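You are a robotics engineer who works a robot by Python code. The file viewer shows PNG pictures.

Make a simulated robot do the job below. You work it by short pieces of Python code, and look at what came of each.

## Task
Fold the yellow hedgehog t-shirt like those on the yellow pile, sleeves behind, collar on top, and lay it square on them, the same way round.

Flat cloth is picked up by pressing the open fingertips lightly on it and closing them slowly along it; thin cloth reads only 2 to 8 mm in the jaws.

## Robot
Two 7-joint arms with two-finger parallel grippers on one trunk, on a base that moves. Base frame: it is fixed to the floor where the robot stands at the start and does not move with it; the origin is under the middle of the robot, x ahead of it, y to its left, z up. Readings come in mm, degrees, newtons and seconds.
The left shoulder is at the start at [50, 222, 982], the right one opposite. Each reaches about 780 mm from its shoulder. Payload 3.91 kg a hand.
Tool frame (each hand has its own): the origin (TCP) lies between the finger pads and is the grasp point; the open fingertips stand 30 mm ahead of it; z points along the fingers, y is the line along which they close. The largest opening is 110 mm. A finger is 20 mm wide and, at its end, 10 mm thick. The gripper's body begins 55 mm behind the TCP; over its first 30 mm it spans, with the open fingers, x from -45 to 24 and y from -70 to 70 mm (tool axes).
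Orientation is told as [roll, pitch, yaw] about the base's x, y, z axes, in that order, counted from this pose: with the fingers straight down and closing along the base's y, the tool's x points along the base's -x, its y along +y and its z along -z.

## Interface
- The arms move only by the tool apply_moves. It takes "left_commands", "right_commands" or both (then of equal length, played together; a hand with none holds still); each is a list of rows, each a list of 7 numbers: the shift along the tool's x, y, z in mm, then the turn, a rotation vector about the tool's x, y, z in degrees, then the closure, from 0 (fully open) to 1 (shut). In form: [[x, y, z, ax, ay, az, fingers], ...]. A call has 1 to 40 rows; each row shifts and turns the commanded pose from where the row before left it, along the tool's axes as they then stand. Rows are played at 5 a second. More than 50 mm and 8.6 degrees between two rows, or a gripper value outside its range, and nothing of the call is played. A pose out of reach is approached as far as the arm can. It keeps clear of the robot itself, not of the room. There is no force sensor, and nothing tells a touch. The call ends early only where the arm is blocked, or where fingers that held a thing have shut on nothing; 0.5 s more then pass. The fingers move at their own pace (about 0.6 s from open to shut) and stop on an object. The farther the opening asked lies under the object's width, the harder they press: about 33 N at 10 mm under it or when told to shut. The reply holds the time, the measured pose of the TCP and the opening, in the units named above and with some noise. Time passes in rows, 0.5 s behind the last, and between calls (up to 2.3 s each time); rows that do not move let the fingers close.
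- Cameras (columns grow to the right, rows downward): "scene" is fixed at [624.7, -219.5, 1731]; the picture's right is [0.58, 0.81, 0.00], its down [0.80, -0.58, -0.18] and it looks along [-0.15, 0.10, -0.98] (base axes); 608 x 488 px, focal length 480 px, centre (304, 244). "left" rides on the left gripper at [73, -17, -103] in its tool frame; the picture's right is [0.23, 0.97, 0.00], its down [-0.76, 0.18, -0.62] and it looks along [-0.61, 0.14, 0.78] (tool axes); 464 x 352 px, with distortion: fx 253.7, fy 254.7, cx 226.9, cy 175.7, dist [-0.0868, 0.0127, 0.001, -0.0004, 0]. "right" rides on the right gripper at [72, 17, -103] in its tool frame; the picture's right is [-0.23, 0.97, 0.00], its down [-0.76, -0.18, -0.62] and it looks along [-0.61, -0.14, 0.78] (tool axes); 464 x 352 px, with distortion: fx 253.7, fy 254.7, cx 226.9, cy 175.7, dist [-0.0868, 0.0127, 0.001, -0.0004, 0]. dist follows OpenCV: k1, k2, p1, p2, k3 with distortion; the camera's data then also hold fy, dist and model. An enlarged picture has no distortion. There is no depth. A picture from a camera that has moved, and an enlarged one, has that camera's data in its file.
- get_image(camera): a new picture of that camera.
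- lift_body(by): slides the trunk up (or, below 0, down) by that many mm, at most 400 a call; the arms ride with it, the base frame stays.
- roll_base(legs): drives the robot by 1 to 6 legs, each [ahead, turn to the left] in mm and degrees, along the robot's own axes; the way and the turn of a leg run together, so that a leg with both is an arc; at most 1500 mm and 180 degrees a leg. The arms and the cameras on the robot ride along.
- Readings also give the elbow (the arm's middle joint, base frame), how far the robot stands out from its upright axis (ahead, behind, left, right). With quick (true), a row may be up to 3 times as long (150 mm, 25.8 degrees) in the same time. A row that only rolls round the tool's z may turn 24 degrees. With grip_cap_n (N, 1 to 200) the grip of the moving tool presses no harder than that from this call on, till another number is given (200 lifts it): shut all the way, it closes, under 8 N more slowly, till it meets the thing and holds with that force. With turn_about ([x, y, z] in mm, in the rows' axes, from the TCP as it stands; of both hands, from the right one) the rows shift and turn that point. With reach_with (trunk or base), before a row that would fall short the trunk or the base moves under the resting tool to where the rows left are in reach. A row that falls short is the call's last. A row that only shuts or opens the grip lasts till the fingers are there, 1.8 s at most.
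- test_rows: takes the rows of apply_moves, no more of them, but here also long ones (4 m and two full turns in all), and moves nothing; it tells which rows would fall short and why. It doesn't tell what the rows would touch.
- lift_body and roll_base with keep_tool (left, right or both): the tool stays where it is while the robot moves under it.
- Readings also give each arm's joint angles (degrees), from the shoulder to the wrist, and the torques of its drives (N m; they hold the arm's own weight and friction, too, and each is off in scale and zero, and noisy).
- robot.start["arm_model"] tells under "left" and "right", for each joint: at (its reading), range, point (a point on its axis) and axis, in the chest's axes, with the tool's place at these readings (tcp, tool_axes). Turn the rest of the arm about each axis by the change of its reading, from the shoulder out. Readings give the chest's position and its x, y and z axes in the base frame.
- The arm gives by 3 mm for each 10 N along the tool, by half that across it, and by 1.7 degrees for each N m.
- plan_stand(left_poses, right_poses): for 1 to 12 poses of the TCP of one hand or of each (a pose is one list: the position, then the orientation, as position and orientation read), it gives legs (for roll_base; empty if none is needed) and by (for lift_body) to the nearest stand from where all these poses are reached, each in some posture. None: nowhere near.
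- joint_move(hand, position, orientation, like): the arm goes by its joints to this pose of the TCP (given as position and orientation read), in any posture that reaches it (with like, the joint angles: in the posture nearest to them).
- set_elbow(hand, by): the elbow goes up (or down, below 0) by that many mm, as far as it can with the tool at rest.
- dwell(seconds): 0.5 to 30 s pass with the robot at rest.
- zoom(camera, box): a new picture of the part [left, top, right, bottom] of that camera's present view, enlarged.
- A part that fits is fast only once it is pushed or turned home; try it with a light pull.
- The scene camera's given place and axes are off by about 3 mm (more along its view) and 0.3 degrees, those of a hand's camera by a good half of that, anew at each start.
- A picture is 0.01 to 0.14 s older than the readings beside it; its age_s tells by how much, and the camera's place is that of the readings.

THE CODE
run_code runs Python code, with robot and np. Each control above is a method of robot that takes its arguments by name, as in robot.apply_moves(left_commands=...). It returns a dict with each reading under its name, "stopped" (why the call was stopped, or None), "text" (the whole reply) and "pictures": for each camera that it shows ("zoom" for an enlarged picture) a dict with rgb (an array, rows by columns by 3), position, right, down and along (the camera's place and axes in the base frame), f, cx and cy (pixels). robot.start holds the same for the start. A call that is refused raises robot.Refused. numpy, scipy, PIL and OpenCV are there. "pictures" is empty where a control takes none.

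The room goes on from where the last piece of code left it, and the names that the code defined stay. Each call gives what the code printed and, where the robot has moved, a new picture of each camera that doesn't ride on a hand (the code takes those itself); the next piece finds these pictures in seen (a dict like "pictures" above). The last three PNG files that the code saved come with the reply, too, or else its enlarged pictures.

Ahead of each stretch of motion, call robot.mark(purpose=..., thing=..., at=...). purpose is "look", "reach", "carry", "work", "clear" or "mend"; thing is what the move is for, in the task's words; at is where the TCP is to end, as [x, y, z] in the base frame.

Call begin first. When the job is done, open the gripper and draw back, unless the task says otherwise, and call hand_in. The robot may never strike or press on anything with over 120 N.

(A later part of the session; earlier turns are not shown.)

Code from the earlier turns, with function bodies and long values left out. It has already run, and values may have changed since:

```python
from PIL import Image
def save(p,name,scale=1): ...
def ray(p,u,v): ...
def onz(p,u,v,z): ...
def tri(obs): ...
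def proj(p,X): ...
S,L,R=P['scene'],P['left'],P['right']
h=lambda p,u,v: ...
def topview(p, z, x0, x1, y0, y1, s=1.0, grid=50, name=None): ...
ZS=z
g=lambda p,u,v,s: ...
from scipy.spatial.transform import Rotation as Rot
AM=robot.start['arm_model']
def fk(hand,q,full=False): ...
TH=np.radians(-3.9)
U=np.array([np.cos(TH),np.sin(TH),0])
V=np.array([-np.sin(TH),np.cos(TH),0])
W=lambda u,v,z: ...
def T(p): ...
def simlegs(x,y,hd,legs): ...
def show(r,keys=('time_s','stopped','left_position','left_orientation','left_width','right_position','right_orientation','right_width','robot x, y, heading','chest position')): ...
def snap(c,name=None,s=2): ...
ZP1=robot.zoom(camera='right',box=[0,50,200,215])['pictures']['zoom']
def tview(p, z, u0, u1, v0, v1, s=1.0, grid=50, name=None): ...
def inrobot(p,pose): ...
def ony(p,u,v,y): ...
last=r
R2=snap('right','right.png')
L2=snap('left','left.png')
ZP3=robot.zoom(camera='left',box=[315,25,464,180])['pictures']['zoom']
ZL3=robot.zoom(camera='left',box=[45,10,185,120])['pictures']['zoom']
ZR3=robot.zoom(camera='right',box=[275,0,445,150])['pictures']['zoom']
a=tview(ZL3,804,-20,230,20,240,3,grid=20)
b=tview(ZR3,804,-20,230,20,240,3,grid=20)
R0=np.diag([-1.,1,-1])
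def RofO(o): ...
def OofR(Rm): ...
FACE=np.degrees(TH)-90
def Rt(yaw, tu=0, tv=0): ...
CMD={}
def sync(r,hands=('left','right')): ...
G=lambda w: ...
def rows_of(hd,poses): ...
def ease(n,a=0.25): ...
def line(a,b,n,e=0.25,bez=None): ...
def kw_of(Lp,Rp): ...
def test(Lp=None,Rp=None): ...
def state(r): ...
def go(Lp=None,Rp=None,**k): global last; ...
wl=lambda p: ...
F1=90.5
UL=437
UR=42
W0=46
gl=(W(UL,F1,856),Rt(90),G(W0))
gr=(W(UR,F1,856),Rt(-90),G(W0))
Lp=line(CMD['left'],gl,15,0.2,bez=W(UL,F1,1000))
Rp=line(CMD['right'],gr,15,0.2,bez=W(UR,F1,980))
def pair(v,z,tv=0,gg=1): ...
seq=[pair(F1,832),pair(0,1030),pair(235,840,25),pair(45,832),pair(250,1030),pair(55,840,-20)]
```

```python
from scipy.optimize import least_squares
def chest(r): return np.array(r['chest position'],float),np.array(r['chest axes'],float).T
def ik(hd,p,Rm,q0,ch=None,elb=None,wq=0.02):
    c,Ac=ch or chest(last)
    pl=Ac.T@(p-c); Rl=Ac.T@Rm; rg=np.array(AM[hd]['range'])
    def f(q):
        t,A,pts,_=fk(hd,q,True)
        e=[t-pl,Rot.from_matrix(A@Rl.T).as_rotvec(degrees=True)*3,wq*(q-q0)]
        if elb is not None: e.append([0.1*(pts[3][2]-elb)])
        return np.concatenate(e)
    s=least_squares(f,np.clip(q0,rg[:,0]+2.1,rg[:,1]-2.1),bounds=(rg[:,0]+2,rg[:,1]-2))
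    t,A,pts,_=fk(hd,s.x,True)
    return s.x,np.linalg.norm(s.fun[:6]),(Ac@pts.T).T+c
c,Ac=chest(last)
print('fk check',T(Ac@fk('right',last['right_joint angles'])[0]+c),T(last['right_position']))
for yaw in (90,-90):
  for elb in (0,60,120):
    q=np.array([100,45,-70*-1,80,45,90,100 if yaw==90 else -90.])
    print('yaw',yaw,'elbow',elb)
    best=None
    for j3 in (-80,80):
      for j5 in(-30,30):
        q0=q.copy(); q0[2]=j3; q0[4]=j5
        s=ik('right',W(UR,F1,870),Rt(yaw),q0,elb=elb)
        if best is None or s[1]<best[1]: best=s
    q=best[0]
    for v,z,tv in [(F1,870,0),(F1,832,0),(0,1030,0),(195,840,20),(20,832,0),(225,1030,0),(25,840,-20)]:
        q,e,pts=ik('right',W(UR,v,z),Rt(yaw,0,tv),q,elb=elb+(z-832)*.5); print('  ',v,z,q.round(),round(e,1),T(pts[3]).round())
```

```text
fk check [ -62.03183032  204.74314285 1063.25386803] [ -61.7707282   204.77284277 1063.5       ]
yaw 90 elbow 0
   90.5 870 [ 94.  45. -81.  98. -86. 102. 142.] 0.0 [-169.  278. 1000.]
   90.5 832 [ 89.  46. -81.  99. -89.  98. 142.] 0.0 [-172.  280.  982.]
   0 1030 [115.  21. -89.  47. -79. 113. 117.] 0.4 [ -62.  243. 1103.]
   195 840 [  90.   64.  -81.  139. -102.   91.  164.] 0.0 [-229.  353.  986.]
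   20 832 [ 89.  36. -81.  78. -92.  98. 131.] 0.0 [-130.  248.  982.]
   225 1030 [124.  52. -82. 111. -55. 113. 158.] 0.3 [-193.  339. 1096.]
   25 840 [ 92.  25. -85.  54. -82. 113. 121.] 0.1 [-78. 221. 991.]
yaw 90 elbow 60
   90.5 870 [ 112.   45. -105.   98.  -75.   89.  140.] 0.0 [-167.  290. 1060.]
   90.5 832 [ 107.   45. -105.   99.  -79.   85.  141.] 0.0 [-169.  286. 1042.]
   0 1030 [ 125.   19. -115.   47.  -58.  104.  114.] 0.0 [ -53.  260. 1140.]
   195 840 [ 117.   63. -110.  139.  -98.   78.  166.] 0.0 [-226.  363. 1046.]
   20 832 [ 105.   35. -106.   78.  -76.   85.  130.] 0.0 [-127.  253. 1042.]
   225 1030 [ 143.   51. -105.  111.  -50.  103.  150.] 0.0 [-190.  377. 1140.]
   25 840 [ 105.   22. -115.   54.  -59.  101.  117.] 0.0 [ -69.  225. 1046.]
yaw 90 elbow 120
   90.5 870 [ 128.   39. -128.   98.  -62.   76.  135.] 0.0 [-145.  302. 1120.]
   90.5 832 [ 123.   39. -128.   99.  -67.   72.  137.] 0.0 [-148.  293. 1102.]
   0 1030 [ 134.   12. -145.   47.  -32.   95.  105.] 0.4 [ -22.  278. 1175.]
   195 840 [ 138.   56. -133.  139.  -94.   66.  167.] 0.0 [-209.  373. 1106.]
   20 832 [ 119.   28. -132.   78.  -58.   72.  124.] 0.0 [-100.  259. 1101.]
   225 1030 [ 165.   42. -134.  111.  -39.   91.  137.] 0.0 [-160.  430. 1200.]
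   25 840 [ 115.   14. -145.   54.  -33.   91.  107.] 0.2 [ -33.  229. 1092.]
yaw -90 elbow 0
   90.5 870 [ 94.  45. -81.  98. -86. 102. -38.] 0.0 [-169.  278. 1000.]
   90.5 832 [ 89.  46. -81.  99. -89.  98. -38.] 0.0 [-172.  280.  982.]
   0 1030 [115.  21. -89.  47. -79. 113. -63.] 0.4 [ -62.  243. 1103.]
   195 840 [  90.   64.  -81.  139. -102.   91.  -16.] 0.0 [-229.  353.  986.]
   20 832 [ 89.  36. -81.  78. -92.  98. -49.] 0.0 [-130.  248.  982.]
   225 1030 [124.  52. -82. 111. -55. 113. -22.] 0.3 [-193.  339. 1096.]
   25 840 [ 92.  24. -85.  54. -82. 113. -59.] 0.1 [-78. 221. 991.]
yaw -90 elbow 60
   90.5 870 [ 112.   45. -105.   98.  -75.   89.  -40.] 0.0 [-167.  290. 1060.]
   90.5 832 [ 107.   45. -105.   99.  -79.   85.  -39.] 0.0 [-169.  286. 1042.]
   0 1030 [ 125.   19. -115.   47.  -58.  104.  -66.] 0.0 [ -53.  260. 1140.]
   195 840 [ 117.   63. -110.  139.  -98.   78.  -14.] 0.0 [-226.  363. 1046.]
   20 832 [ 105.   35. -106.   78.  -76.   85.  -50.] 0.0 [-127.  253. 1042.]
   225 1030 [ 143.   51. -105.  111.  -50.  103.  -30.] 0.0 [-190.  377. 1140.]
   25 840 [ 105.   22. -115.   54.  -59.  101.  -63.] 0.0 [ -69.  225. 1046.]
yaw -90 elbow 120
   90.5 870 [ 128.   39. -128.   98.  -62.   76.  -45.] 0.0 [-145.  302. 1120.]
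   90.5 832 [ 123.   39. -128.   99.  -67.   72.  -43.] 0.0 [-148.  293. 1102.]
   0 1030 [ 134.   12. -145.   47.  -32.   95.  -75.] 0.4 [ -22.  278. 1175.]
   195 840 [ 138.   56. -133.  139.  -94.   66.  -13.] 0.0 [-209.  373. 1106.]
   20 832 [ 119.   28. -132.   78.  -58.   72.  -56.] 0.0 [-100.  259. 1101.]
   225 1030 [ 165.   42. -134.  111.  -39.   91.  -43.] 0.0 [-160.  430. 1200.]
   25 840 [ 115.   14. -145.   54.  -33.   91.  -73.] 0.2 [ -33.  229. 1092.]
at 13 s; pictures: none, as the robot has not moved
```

```python
qa=np.array(last['right_joint angles'])
qb,e,pts=ik('right',W(UR,F1,900),Rt(90),np.array([112,45,-105,98,-75,89,140.]),elb=85); print(qb.round(),e)
for s in np.linspace(0,1,11):
    t,A,pts,_=fk('right',qa+(qb-qa)*s,True); print(round(s,1),T(Ac@t+c).round(),(Ac@A)[:,2].round(2),T(Ac@pts[3]+c).round())
print(OofR(Rt(90)))
```

```text
[ 113.   44. -101.   96.  -73.   93.  140.] 0.0012623113451888772
0.0 [ -62.  205. 1063.] [ 0. -0. -1.] [-186.  455. 1181.]
0.1 [-124.  218. 1053.] [ 0.1  -0.07 -0.99] [-216.  494. 1148.]
0.2 [-166.  227. 1024.] [ 0.21 -0.13 -0.97] [-240.  517. 1105.]
0.3 [-184.  225.  985.] [ 0.33 -0.16 -0.93] [-257.  520. 1057.]
0.4 [-177.  210.  945.] [ 0.43 -0.16 -0.89] [-266.  505. 1014.]
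0.5 [-149.  186.  913.] [ 0.5  -0.12 -0.86] [-266.  474.  981.]
0.6 [-107.  159.  893.] [ 0.53 -0.06 -0.85] [-259.  432.  963.]
0.7 [-57. 135. 884.] [ 0.49  0.01 -0.87] [-245.  386.  964.]
0.8 [-11. 116. 883.] [ 0.39  0.05 -0.92] [-223.  343.  984.]
0.9 [ 24. 103. 888.] [ 0.22  0.05 -0.97] [-196.  310. 1019.]
1.0 [ 42.  90. 900.] [-0. -0. -1.] [-165.  291. 1067.]
[ 0.   0.  -3.9]
at 13 s; pictures: none, as the robot has not moved
```

```python
robot.mark(purpose='reach',thing='near shoulder of the yellow hedgehog t-shirt',at=wl(W(UR,F1,832)))
r=robot.joint_move(hand='right',position=[float(x) for x in W(UR,F1,900)],orientation=[0,0,-3.9],like=[float(x) for x in qb]); last=r
CMD['right']=(W(UR,F1,900),Rt(90),0.0)
state(r); print(r['text'][-200:])
R3=snap('right','right.png')
gl=(W(UL,F1,850),Rt(90),G(W0)); gr=(W(UR,F1,850),Rt(90),G(W0))
Lp=line(CMD['left'],gl,15,0.2,bez=W(UL,F1,1000)); Rp=line(CMD['right'],gr,15,0.2)
def pair(v,z,tv=0,gg=1): return (W(UL,v,z),Rt(90,0,tv),gg),(W(UR,v,z),Rt(90,0,tv),gg)
seq=[pair(F1,832),pair(0,1030),pair(190,840,20),pair(20,832),pair(225,1030),pair(25,840,-20)]
print(robot.test_rows(**kw_of(Lp+[s[0] for s in seq],Rp+[s[1] for s in seq]))['text'])
```

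```text
t 18.6 stopped None chest [253.8 546.1 981.3]
  left [ 288.   206.2 1126.9] cmd [ 288.1  206.5 1126.8] rot err [-0.1  0.  -0. ] w 110.0 q [154.9, 12.6, -113.7, 78.2, -28.5, 101.0, -122.3] tau [10.5, 1.19, 2.37, -4.68, 0.13, 0.0, 0.01] elbow [ 521.  360. 1245.]
  right [ 42.1  89.5 899.6] cmd [ 42.   90.5 900. ] rot err [ 0.2 -0.1  0. ] w 110.0 q [111.2, 44.2, -98.9, 95.2, -74.1, 94.8, 139.8] tau [11.6, -2.13, 5.78, -1.03, 0.09, 0.12, -0.1] elbow [-165.  289. 1061.]
robot x, y, heading: [804.5, 277.9, -94.5]
stands out: [530.0, 290.0, 340.0, 480.0]
chest position: [805.2, 276.4, 981.3]
chest axes: [[-0.0802, -0.9968, 0.0], [0.9968, -0.0802, 0.0], [0.0, 0.0, 1.0]]
every row is in reach
at 19 s; pictures: scene, right.png
```

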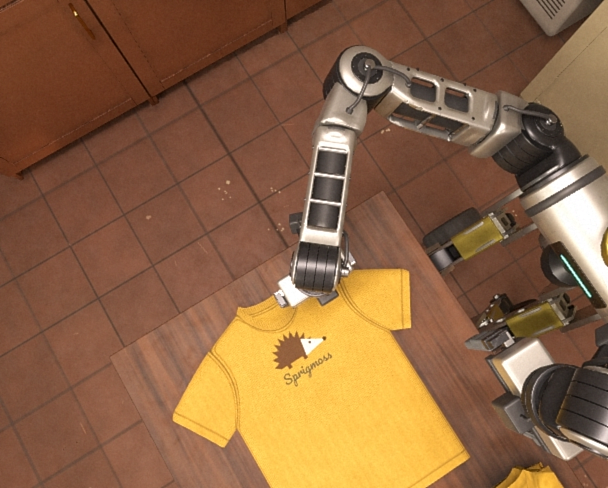

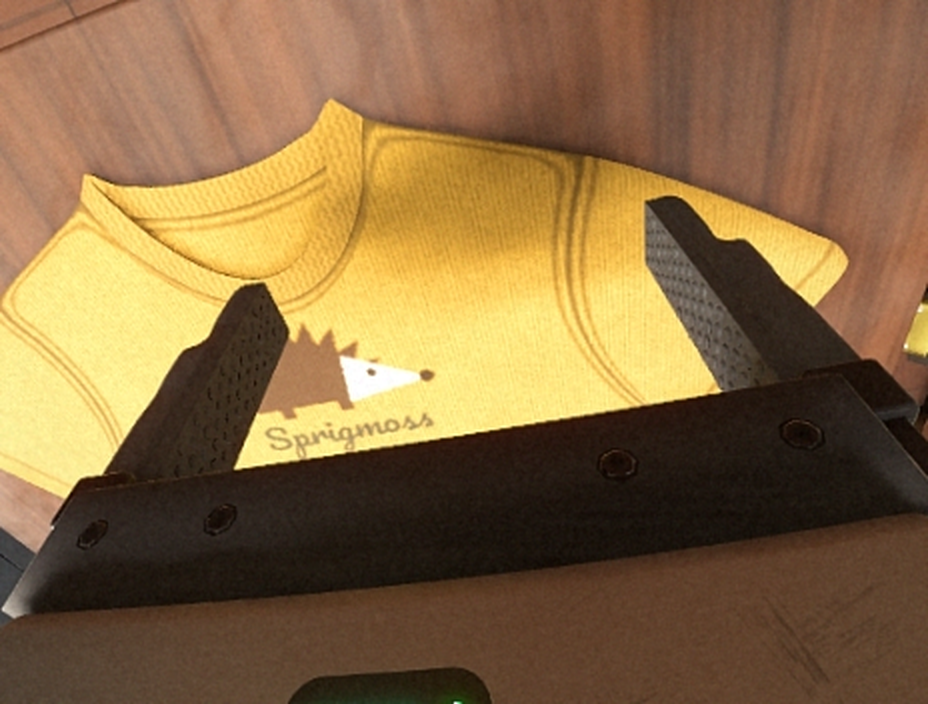

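```python
sync(last)
gl=(W(UL,F1,848),Rt(90),G(W0)); gr=(W(UR,F1,848),Rt(90),G(W0))
Lp=line(CMD['left'],gl,15,0.2,bez=W(UL,F1,1000)); Rp=line(CMD['right'],gr,15,0.2)
robot.mark(purpose='reach',thing='near shoulder and hem of the yellow hedgehog t-shirt',at=wl(W(UL,F1,832)))
r=go(Lp,Rp)
R4=snap('right','right.png'); L4=snap('left','left.png')
a=tview(R4,804,-30,130,0,200,4,grid=20); b=tview(L4,804,370,530,0,200,4,grid=20)
Image.fromarray(np.hstack([a,b])).save('t1.png')
```

```text
t 22.1 stopped None chest [253.8 546.2 982. ]
  left [437.3  91.2 848.2] cmd [437.   90.5 848. ] rot err [ 0.1 -0.  -0.2] w 46.6 q [124.1, 37.6, -125.8, 99.7, -65.1, 73.9, -39.5] tau [15.71, -3.11, 4.36, -1.83, 0.13, -0.06, 0.09] elbow [ 642.  281. 1110.]
  right [ 42.   91.  848.2] cmd [ 42.   90.5 848. ] rot err [-0.2  0.1  0. ] w 46.4 q [106.4, 45.5, -101.4, 98.9, -78.9, 88.6, 141.3] tau [11.43, -1.18, 5.95, -0.64, 0.12, 0.06, -0.12] elbow [-171.  287. 1041.]
{"left joints allow a turn about the tool's z of": [130.0, -220.0], "right joints allow a turn about the tool's z of": [30.0, -310.0]}
at 22 s; pictures: scene, right.png, left.png, t1.png
```

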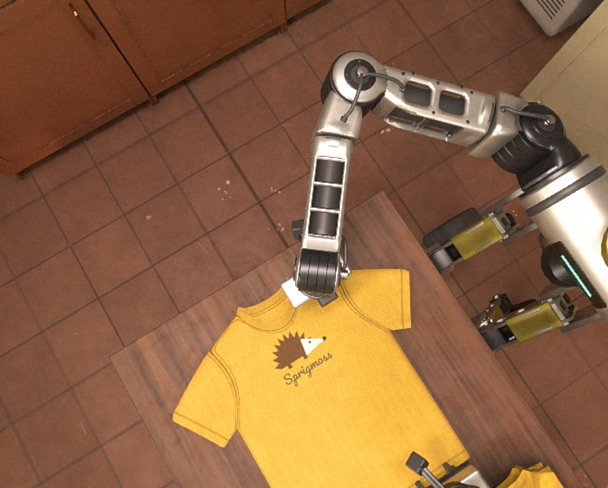

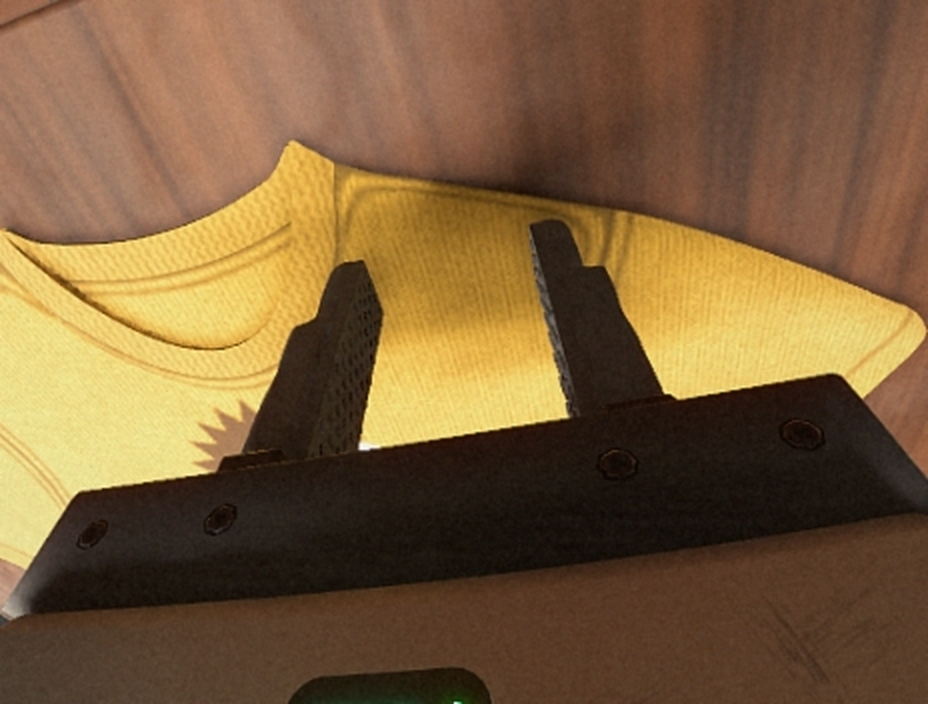

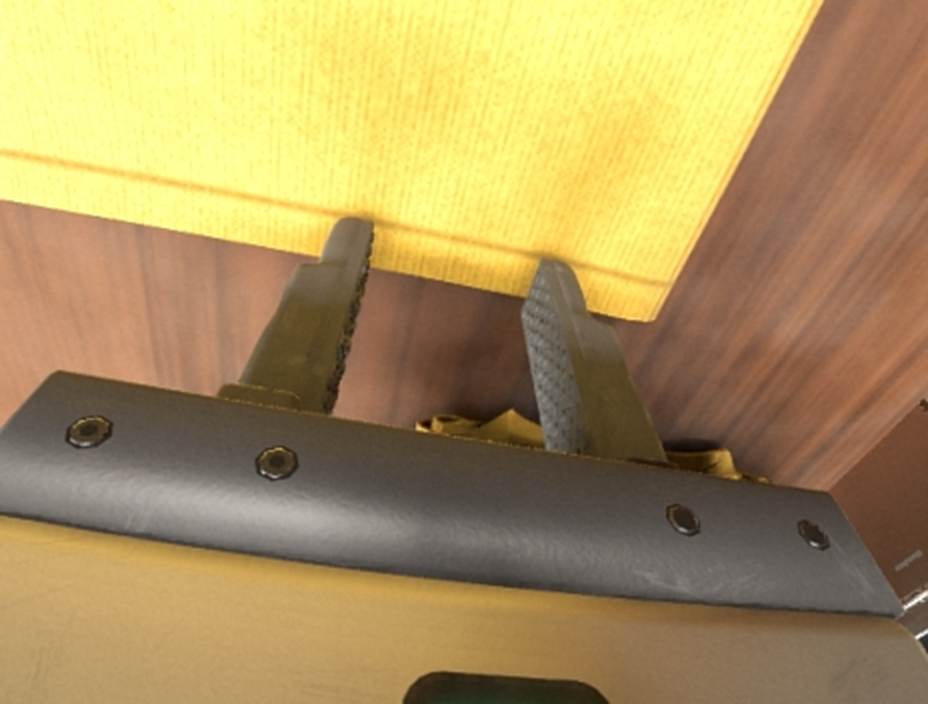

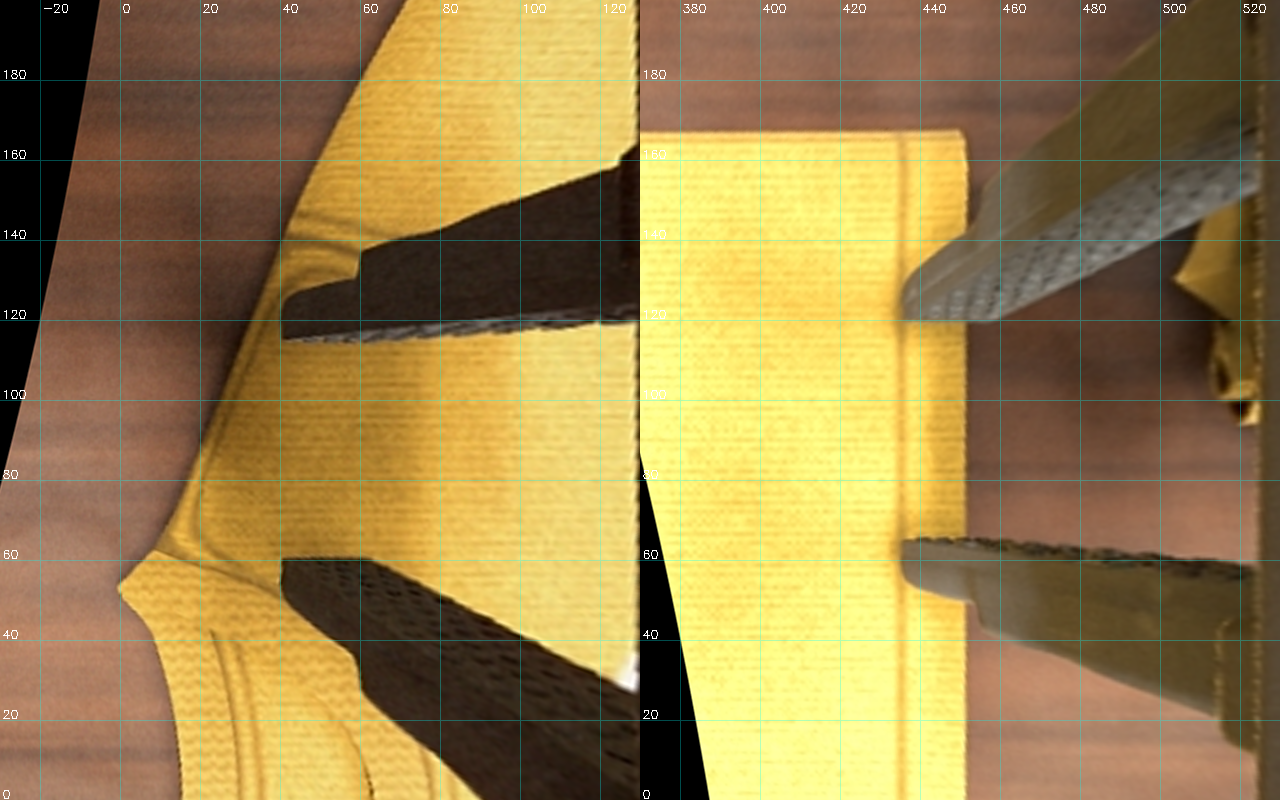

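```python
a,b=pair(F1,831,0,G(W0))
r=go(line(CMD['left'],a,4,0.3),line(CMD['right'],b,4,0.3))
zr=robot.zoom(camera='right',box=[150,80,310,200])['pictures']['zoom']; save(zr,'z1.png',2)
zl=robot.zoom(camera='left',box=[150,80,310,200])['pictures']['zoom']; save(zl,'z2.png',2)
```

```text
t 23.4 stopped None chest [253.8 546.4 982.1]
  left [437.   91.  832.2] cmd [437.   90.5 831. ] rot err [-0.  -0.  -0.2] w 43.8 q [122.4, 37.5, -126.4, 100.1, -66.7, 72.0, -38.9] tau [14.69, -2.78, 4.05, -1.26, 0.19, 0.03, 0.02] elbow [ 641.  277. 1104.]
  right [ 42.1  90.9 832.6] cmd [ 42.   90.5 831. ] rot err [-0.3  0.1  0. ] w 46.4 q [104.7, 45.7, -102.1, 99.4, -80.4, 86.8, 141.6] tau [10.33, -1.05, 4.98, -0.25, 0.1, 0.02, -0.14] elbow [-171.  285. 1034.]
{"left joints allow a turn about the tool's z of": [130.0, -220.0], "right joints allow a turn about the tool's z of": [30.0, -310.0]}
at 23 s; pictures: scene, z1.png, z2.png
```

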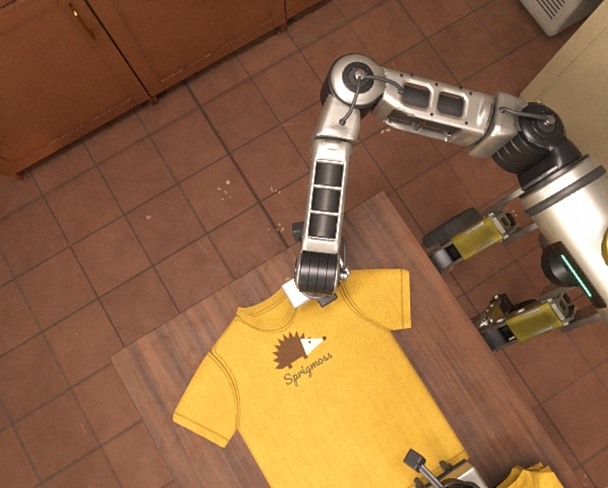

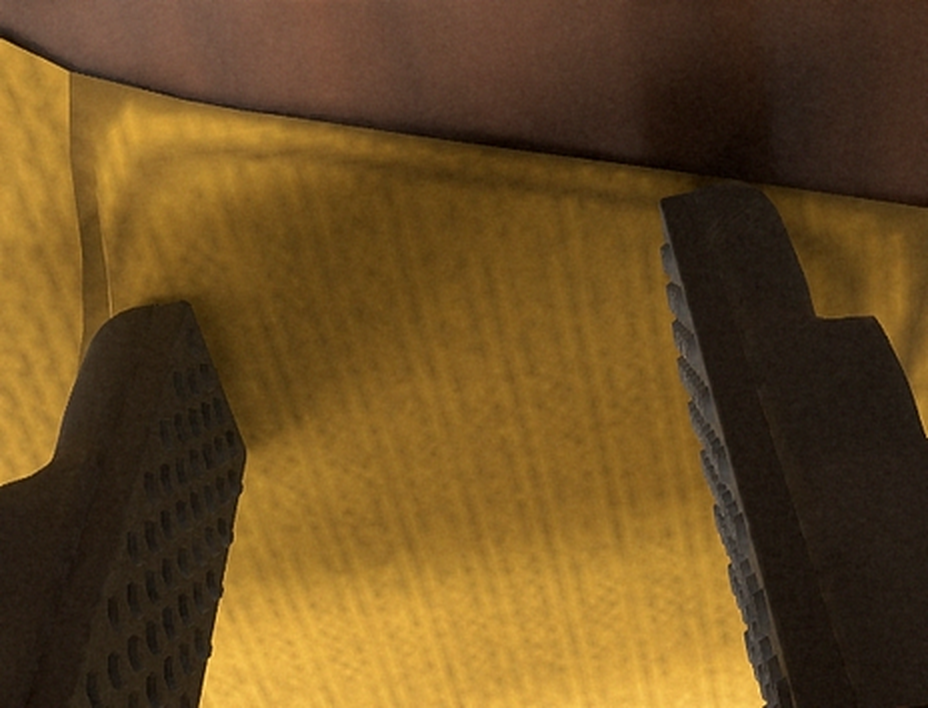

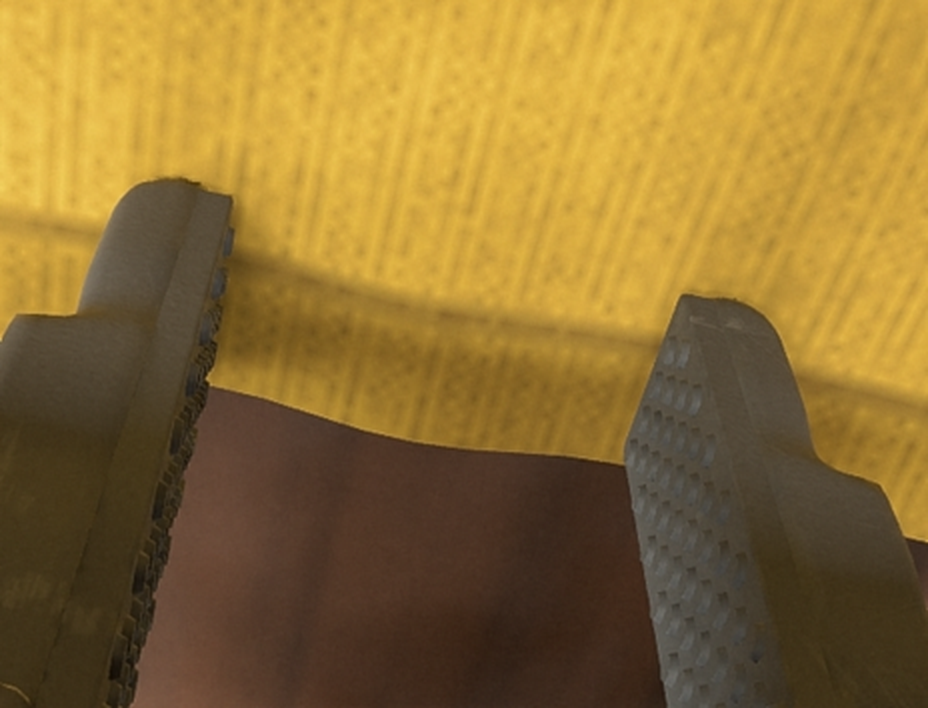

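```python
def closing(hd,ws): 
    p,Rm,_=CMD[hd]; return [(p,Rm,G(w)) for w in ws]
ws=[40,35,30,25,20,15,0,0]
robot.mark(purpose='reach',thing='pinch near shoulder and hem of the yellow hedgehog t-shirt',at=wl(W(UL,F1,832)))
r=go(closing('left',ws),closing('right',ws))
def two(name,boxL=[100,40,360,236],boxR=[100,40,360,236],s=1.6):
    zl=robot.zoom(camera='left',box=boxL)['pictures']['zoom']; zr=robot.zoom(camera='right',box=boxR)['pictures']['zoom']
    hh=min(zl['rgb'].shape[0],zr['rgb'].shape[0])
    save({'rgb':np.hstack([zl['rgb'][:hh],zr['rgb'][:hh]])},name,s); return zl,zr
two('z1.png');
```

```text
t 35.8 stopped None chest [253.8 546.4 982.1]
  left [437.1  91.3 832.2] cmd [437.   90.5 831. ] rot err [-0.3  0.   0. ] w 3.3 q [122.5, 37.7, -126.4, 100.5, -67.1, 71.8, -38.3] tau [14.09, -2.47, 3.92, -1.06, 0.13, 0.09, 0.0] elbow [ 642.  278. 1104.]
  right [ 42.3  90.9 832.8] cmd [ 42.   90.5 831. ] rot err [-0.4 -0.1  0.1] w 5.3 q [104.7, 45.8, -102.0, 99.5, -80.4, 86.8, 141.6] tau [10.21, -1.45, 5.06, -0.2, 0.17, 0.15, -0.14] elbow [-172.  286. 1034.]
{"left joints allow a turn about the tool's z of": [130.0, -220.0], "right joints allow a turn about the tool's z of": [30.0, -310.0]}
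at 36 s; pictures: scene, z1.png
```

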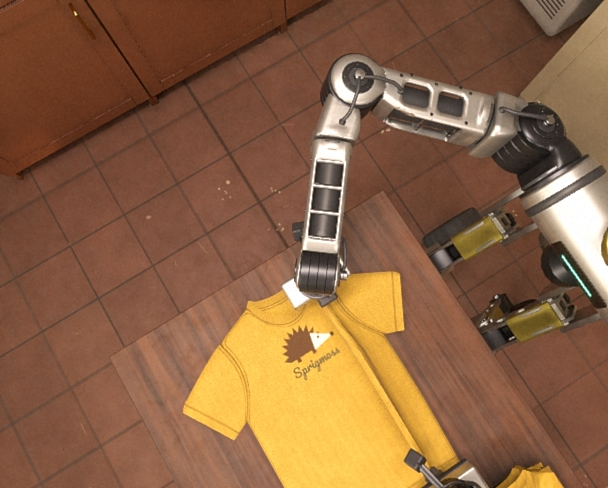

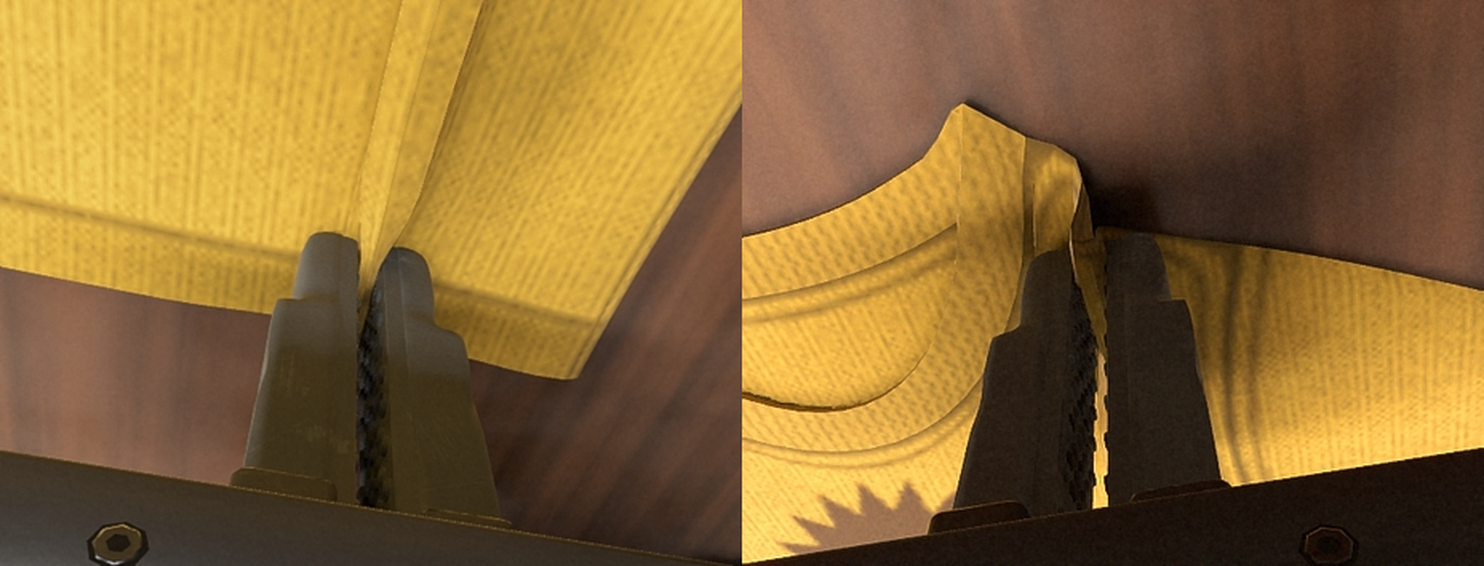

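```python
def sc(p=None):
    # scene picture with its measured offset taken out
    p=dict(p or seen['scene']); p['position']=np.array(p['position'],float)+SOFF; return p
SOFF=np.array([0,0,0.])
# fit the scene camera's offset and height on points known from the hand cameras
kn=[((0,53.5,804),g(ZS,610,115,1.5)),((0,-53.5,804),g(ZS,170,386,1.5)),((451,167,804),h(S,940,915)),((204.5,203,804),h(S,821,657)),((188,168,804),h(S,781,660))]
def fres(x):
    e=[]
    for P_,(p,u,v) in kn:
        q=dict(p); q['position']=p['position']+x; e+=list((onz(q,u,v,804)-W(*P_))[:2])
    return e
s=least_squares(fres,[0,0,0]); SOFF=s.x; print(SOFF.round(1),np.round(s.fun,1))
def sview(name,z=804,u0=-80,u1=560,v0=-300,v1=330,s=1.6,box=[110,190,608,488]):
    p=sc(robot.zoom(camera='scene',box=box)['pictures']['zoom']); tview(p,z,u0,u1,v0,v1,s,name=name); return p
sview('t1.png')
L5=snap('left'); R5=snap('right')
a=tview(R5,804,-30,130,-40,260,3,grid=20); b=tview(L5,804,350,510,-40,260,3,grid=20)
Image.fromarray(np.hstack([a,b])).save('t2.png')
```

```text
[ -3.9 -10.2  -6.3] [-0.2  1.3 -0.3  0.6  0.5 -2.2  0.5 -0.6 -0.5  0.9]
at 36 s; pictures: t1.png, t2.png
```

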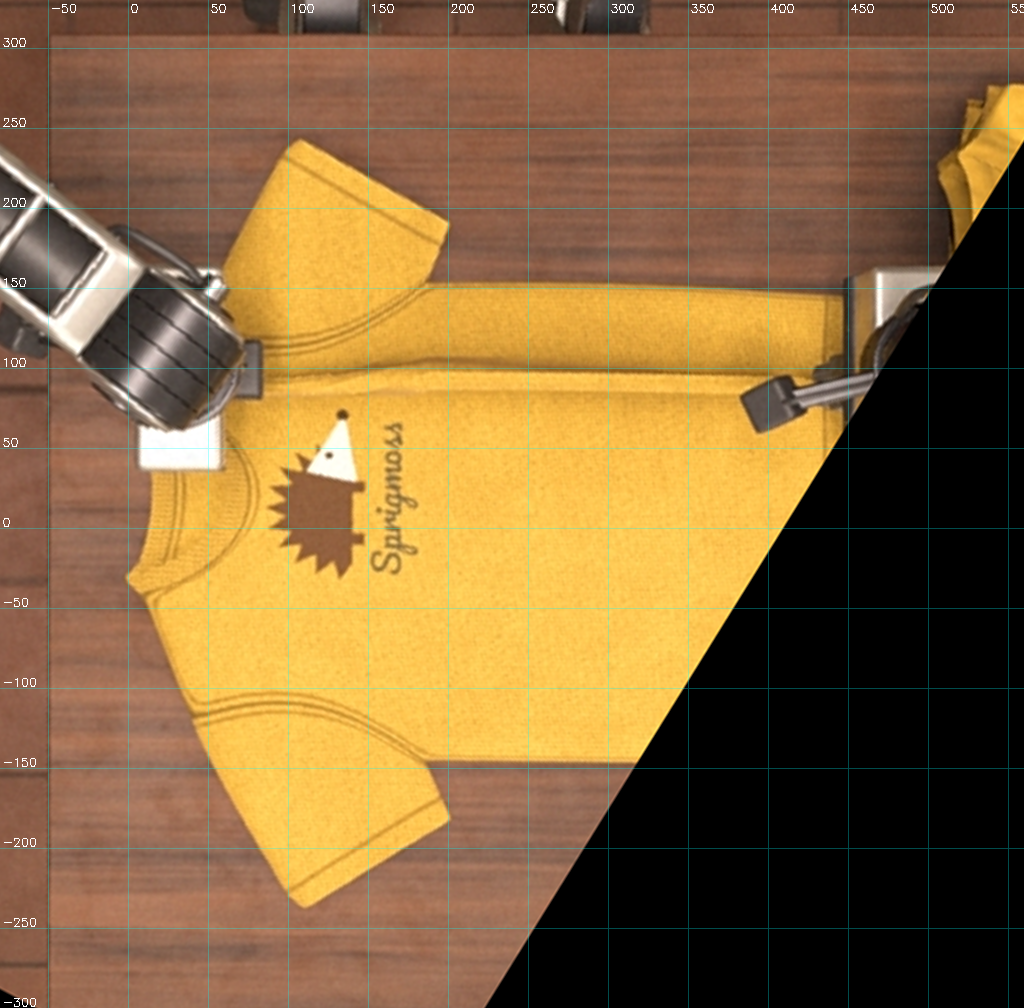

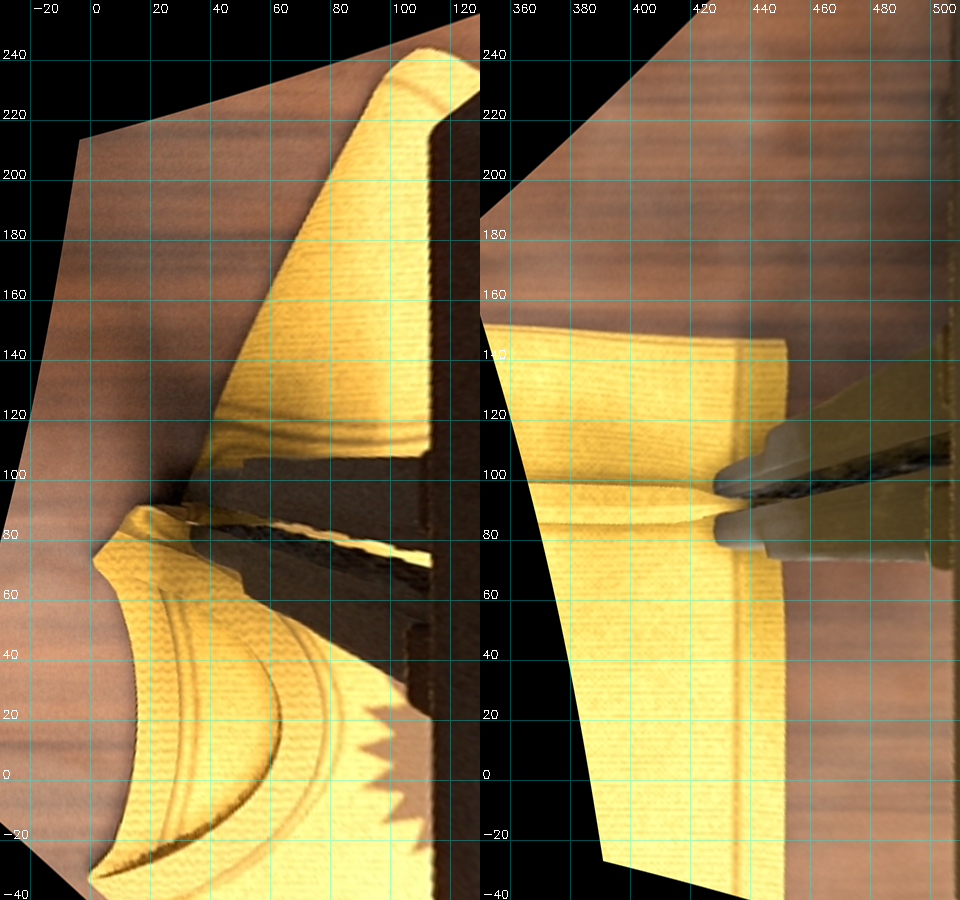

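```python
a,b=pair(-20,1000)
robot.mark(purpose='work',thing='fold the near side of the yellow hedgehog t-shirt behind',at=wl(a[0]))
Lp=line(CMD['left'],a,12,0.3,bez=W(UL,55,915)); Rp=line(CMD['right'],b,12,0.3,bez=W(UR,55,915))
r=go(Lp,Rp)
L6=snap('left','left.png'); R6=snap('right','right.png'); sview('t1.png');
```

```text
t 38.5 stopped None chest [253.8 546.1 981.7]
  left [ 436.7  -18.8 1000.5] cmd [ 437.  -20. 1000.] rot err [-0.2 -0.1 -0. ] w 3.3 q [122.6, 17.1, -117.6, 46.5, -56.5, 99.7, -64.6] tau [19.04, -1.47, 2.83, -2.17, -0.09, -0.02, 0.02] elbow [ 543.  244. 1130.]
  right [  42.   -18.6 1000.6] cmd [  42.  -20. 1000.] rot err [-0.2 -0.1  0.1] w 5.3 q [114.4, 19.9, -96.3, 44.4, -75.2, 107.5, 114.6] tau [15.05, -0.62, 3.83, -0.45, -0.06, 0.03, -0.07] elbow [ -55.  238. 1098.]
{"left joints allow a turn about the tool's z of": [110.0, -240.0], "right joints allow a turn about the tool's z of": [60.0, -280.0]}
at 40 s; pictures: scene, left.png, right.png, t1.png
```

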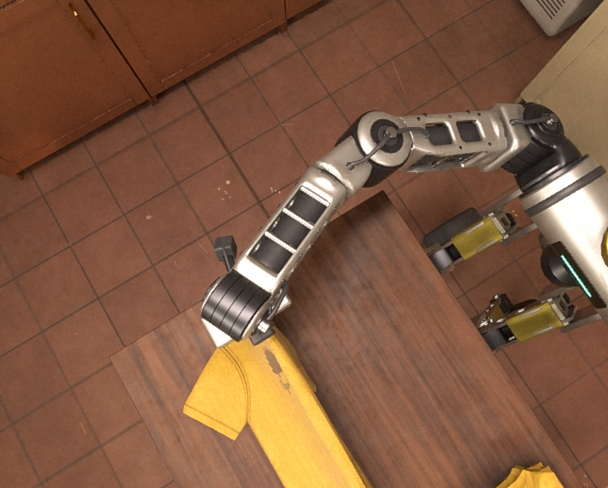

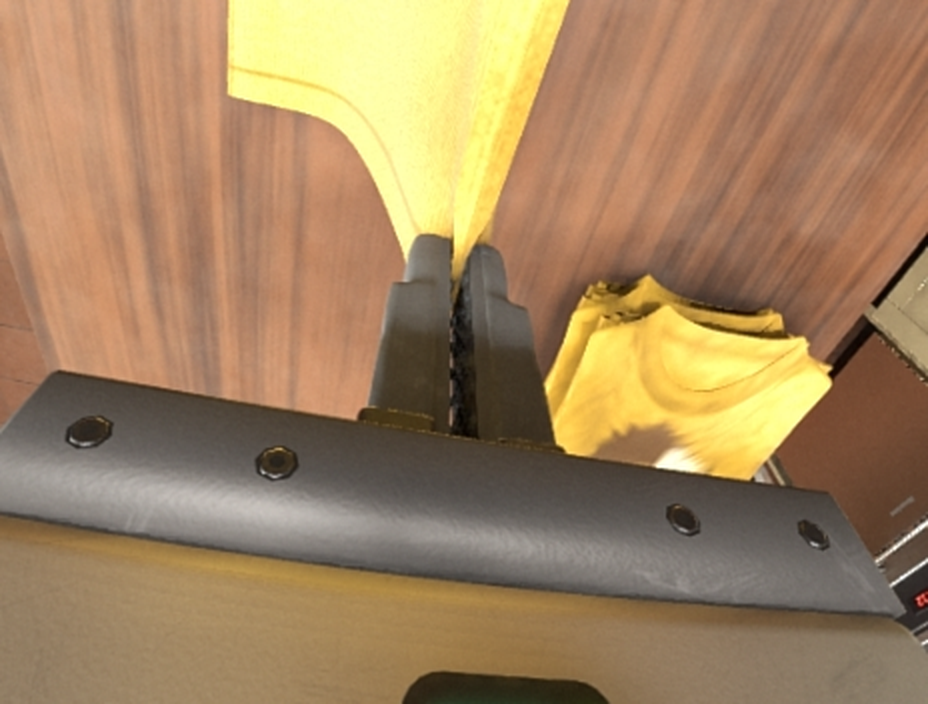

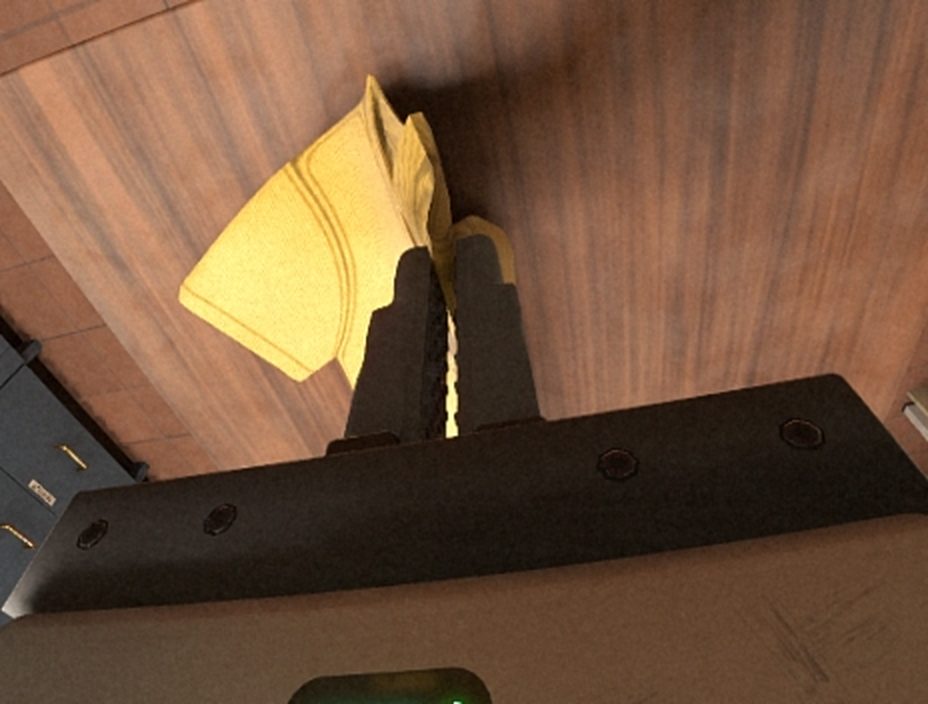

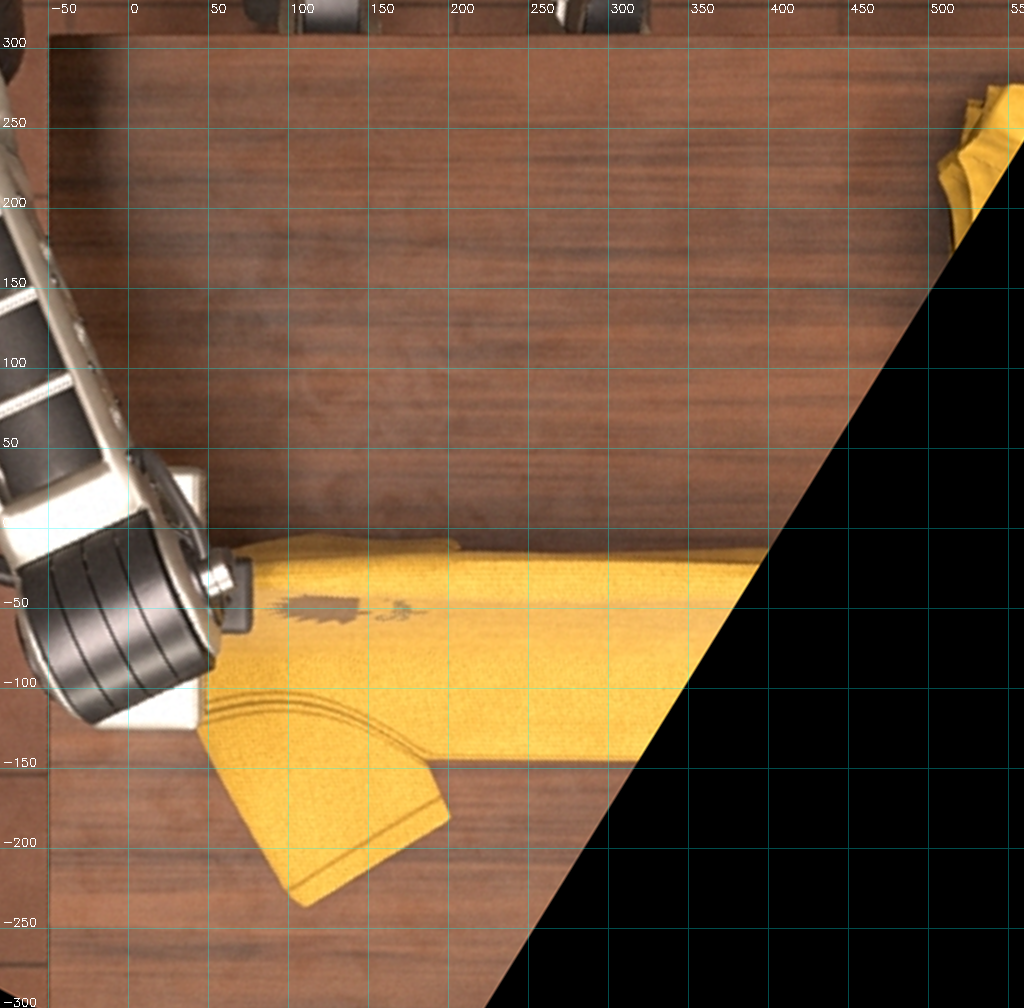

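```python
a,b=pair(192,841,22)
robot.mark(purpose='work',thing='fold the near side of the yellow hedgehog t-shirt behind',at=wl(a[0]))
Lp=line(CMD['left'],a,18,0.25,bez=W(UL,85,915)); Rp=line(CMD['right'],b,18,0.25,bez=W(UR,85,915))
test(Lp,Rp)
r=go(Lp,Rp)
L7=snap('left','left.png'); R7=snap('right','right.png'); sview('t1.png');
```

```text
left_commands 18 max step 19.8 1.6
right_commands 18 max step 19.8 1.6
every row is in reach
t 43.5 stopped None chest [253.8 546.1 981.9]
  left [437.2 192.3 841.2] cmd [437. 192. 841.] rot err [ 0.3 -0.1  0.2] w 3.3 q [131.2, 53.5, -124.8, 140.2, -97.2, 69.5, -4.6] tau [9.99, -3.11, 3.6, -1.09, -0.31, 0.02, -0.05] elbow [ 703.  340. 1099.]
  right [ 42.1 192.3 840.9] cmd [ 42. 192. 841.] rot err [-0.  -0.1 -0.1] w 5.3 q [111.3, 63.8, -103.9, 140.0, -101.3, 80.6, 166.5] tau [6.85, -2.01, 4.73, -0.68, -0.14, 0.06, -0.15] elbow [-229.  361. 1032.]
{"left joints allow a turn about the tool's z of": [170.0, -170.0], "right joints allow a turn about the tool's z of": [0.0, -340.0]}
at 44 s; pictures: scene, left.png, right.png, t1.png
```

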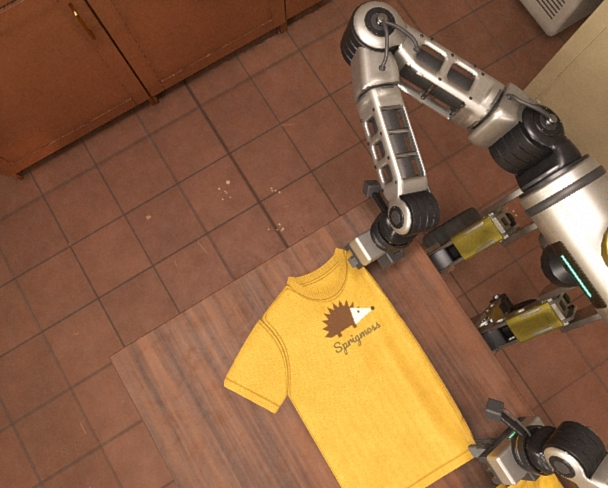

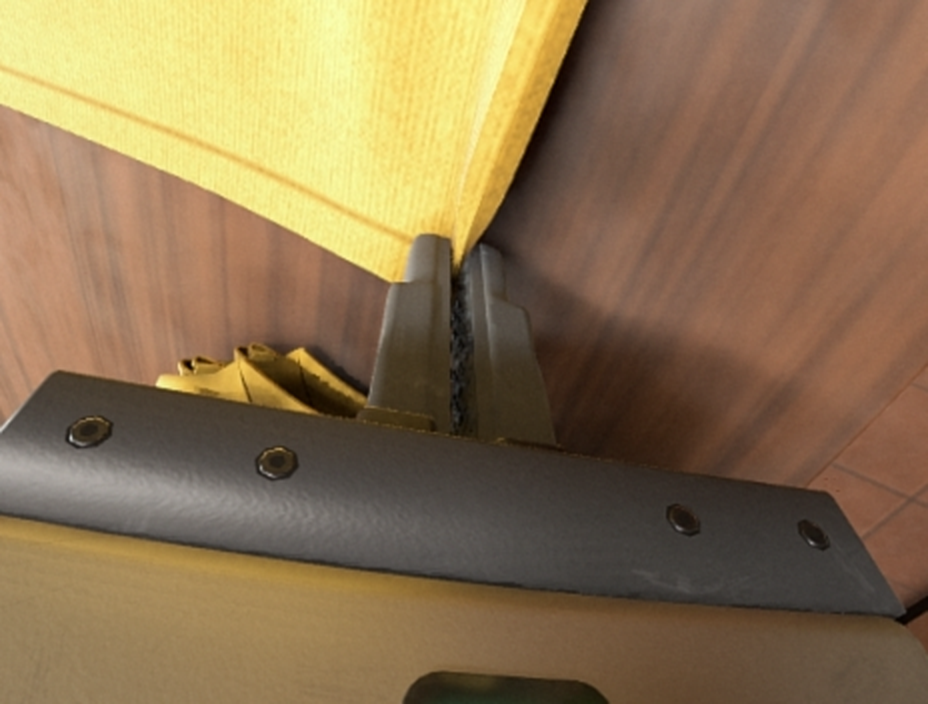

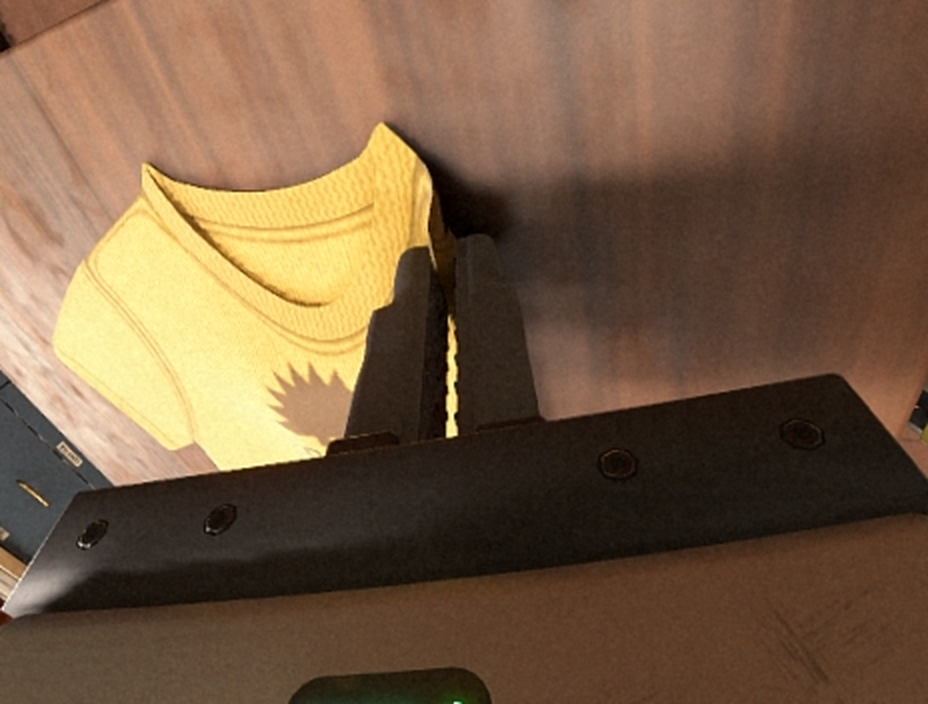

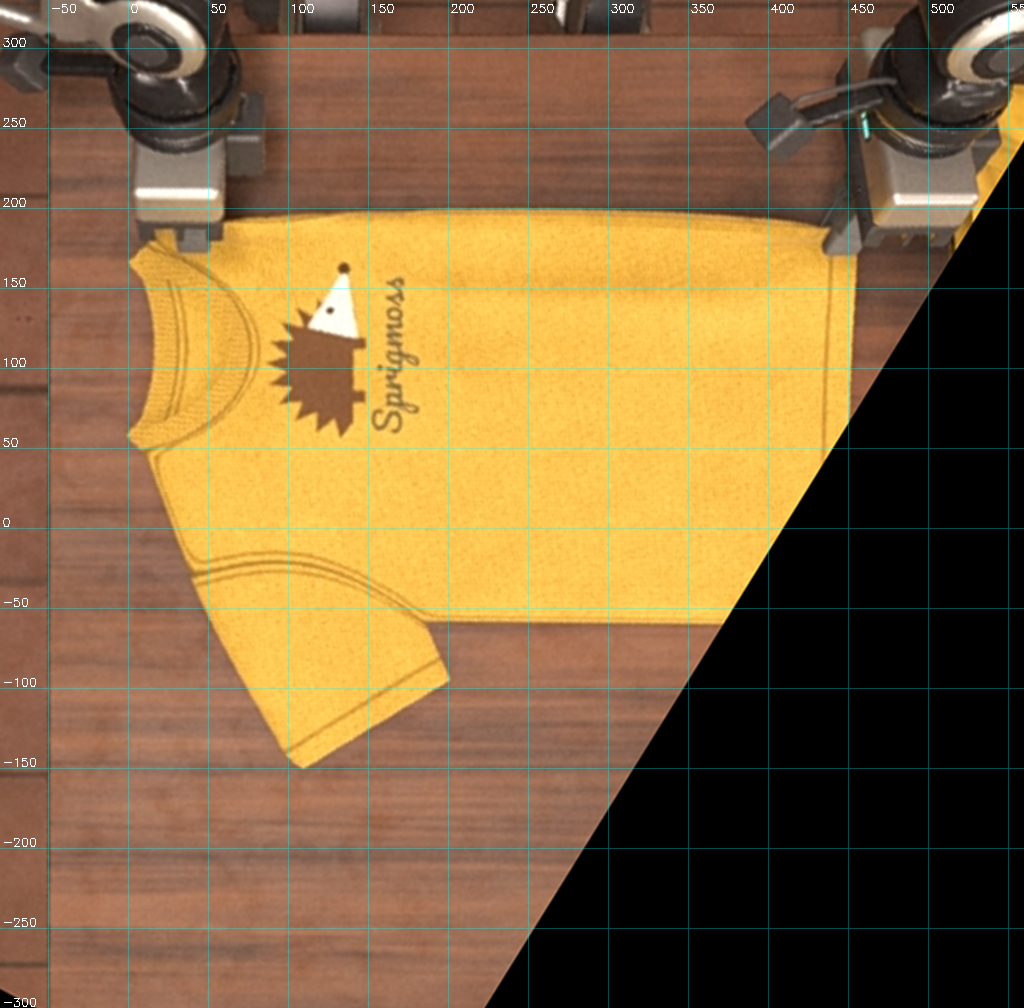

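```python
robot.mark(purpose='clear',thing='near fold of the yellow hedgehog t-shirt',at=wl(W(UL,203,875)))
def both(f,*a,**k): return f('left',0,*a,**k),f('right',1,*a,**k)
def rel(hd,i):
    P1=pair(192.5,841.5,22,G(24))[i]; P2=pair(203,878,13,G(28))[i]
    return [P1]+line(P1,P2,6,0.4)
Lp,Rp=both(rel)
test(Lp,Rp)
r=go(Lp,Rp)
two('z1.png'); sview('t1.png');
```

```text
left_commands 7 max step 10.4 2.5
right_commands 7 max step 10.4 2.5
every row is in reach
t 45.6 stopped None chest [253.8 546.1 981.9]
  left [437.1 203.5 878.9] cmd [437. 203. 878.] rot err [-0.  -0.2 -0.2] w 27.5 q [135.0, 53.5, -119.3, 134.5, -78.4, 75.7, -14.9] tau [9.7, -4.11, 3.81, -2.09, -0.26, -0.07, 0.07] elbow [ 702.  349. 1110.]
  right [ 41.7 204.3 878.5] cmd [ 42. 203. 878.] rot err [-0.1 -0.1 -0. ] w 27.3 q [115.8, 62.0, -98.6, 134.2, -83.8, 87.5, 161.0] tau [6.78, -2.42, 4.97, -1.35, -0.08, -0.03, -0.17] elbow [-224.  359. 1048.]
{"left joints allow a turn about the tool's z of": [160.0, -190.0], "right joints allow a turn about the tool's z of": [10.0, -330.0]}
at 46 s; pictures: scene, z1.png, t1.png
```

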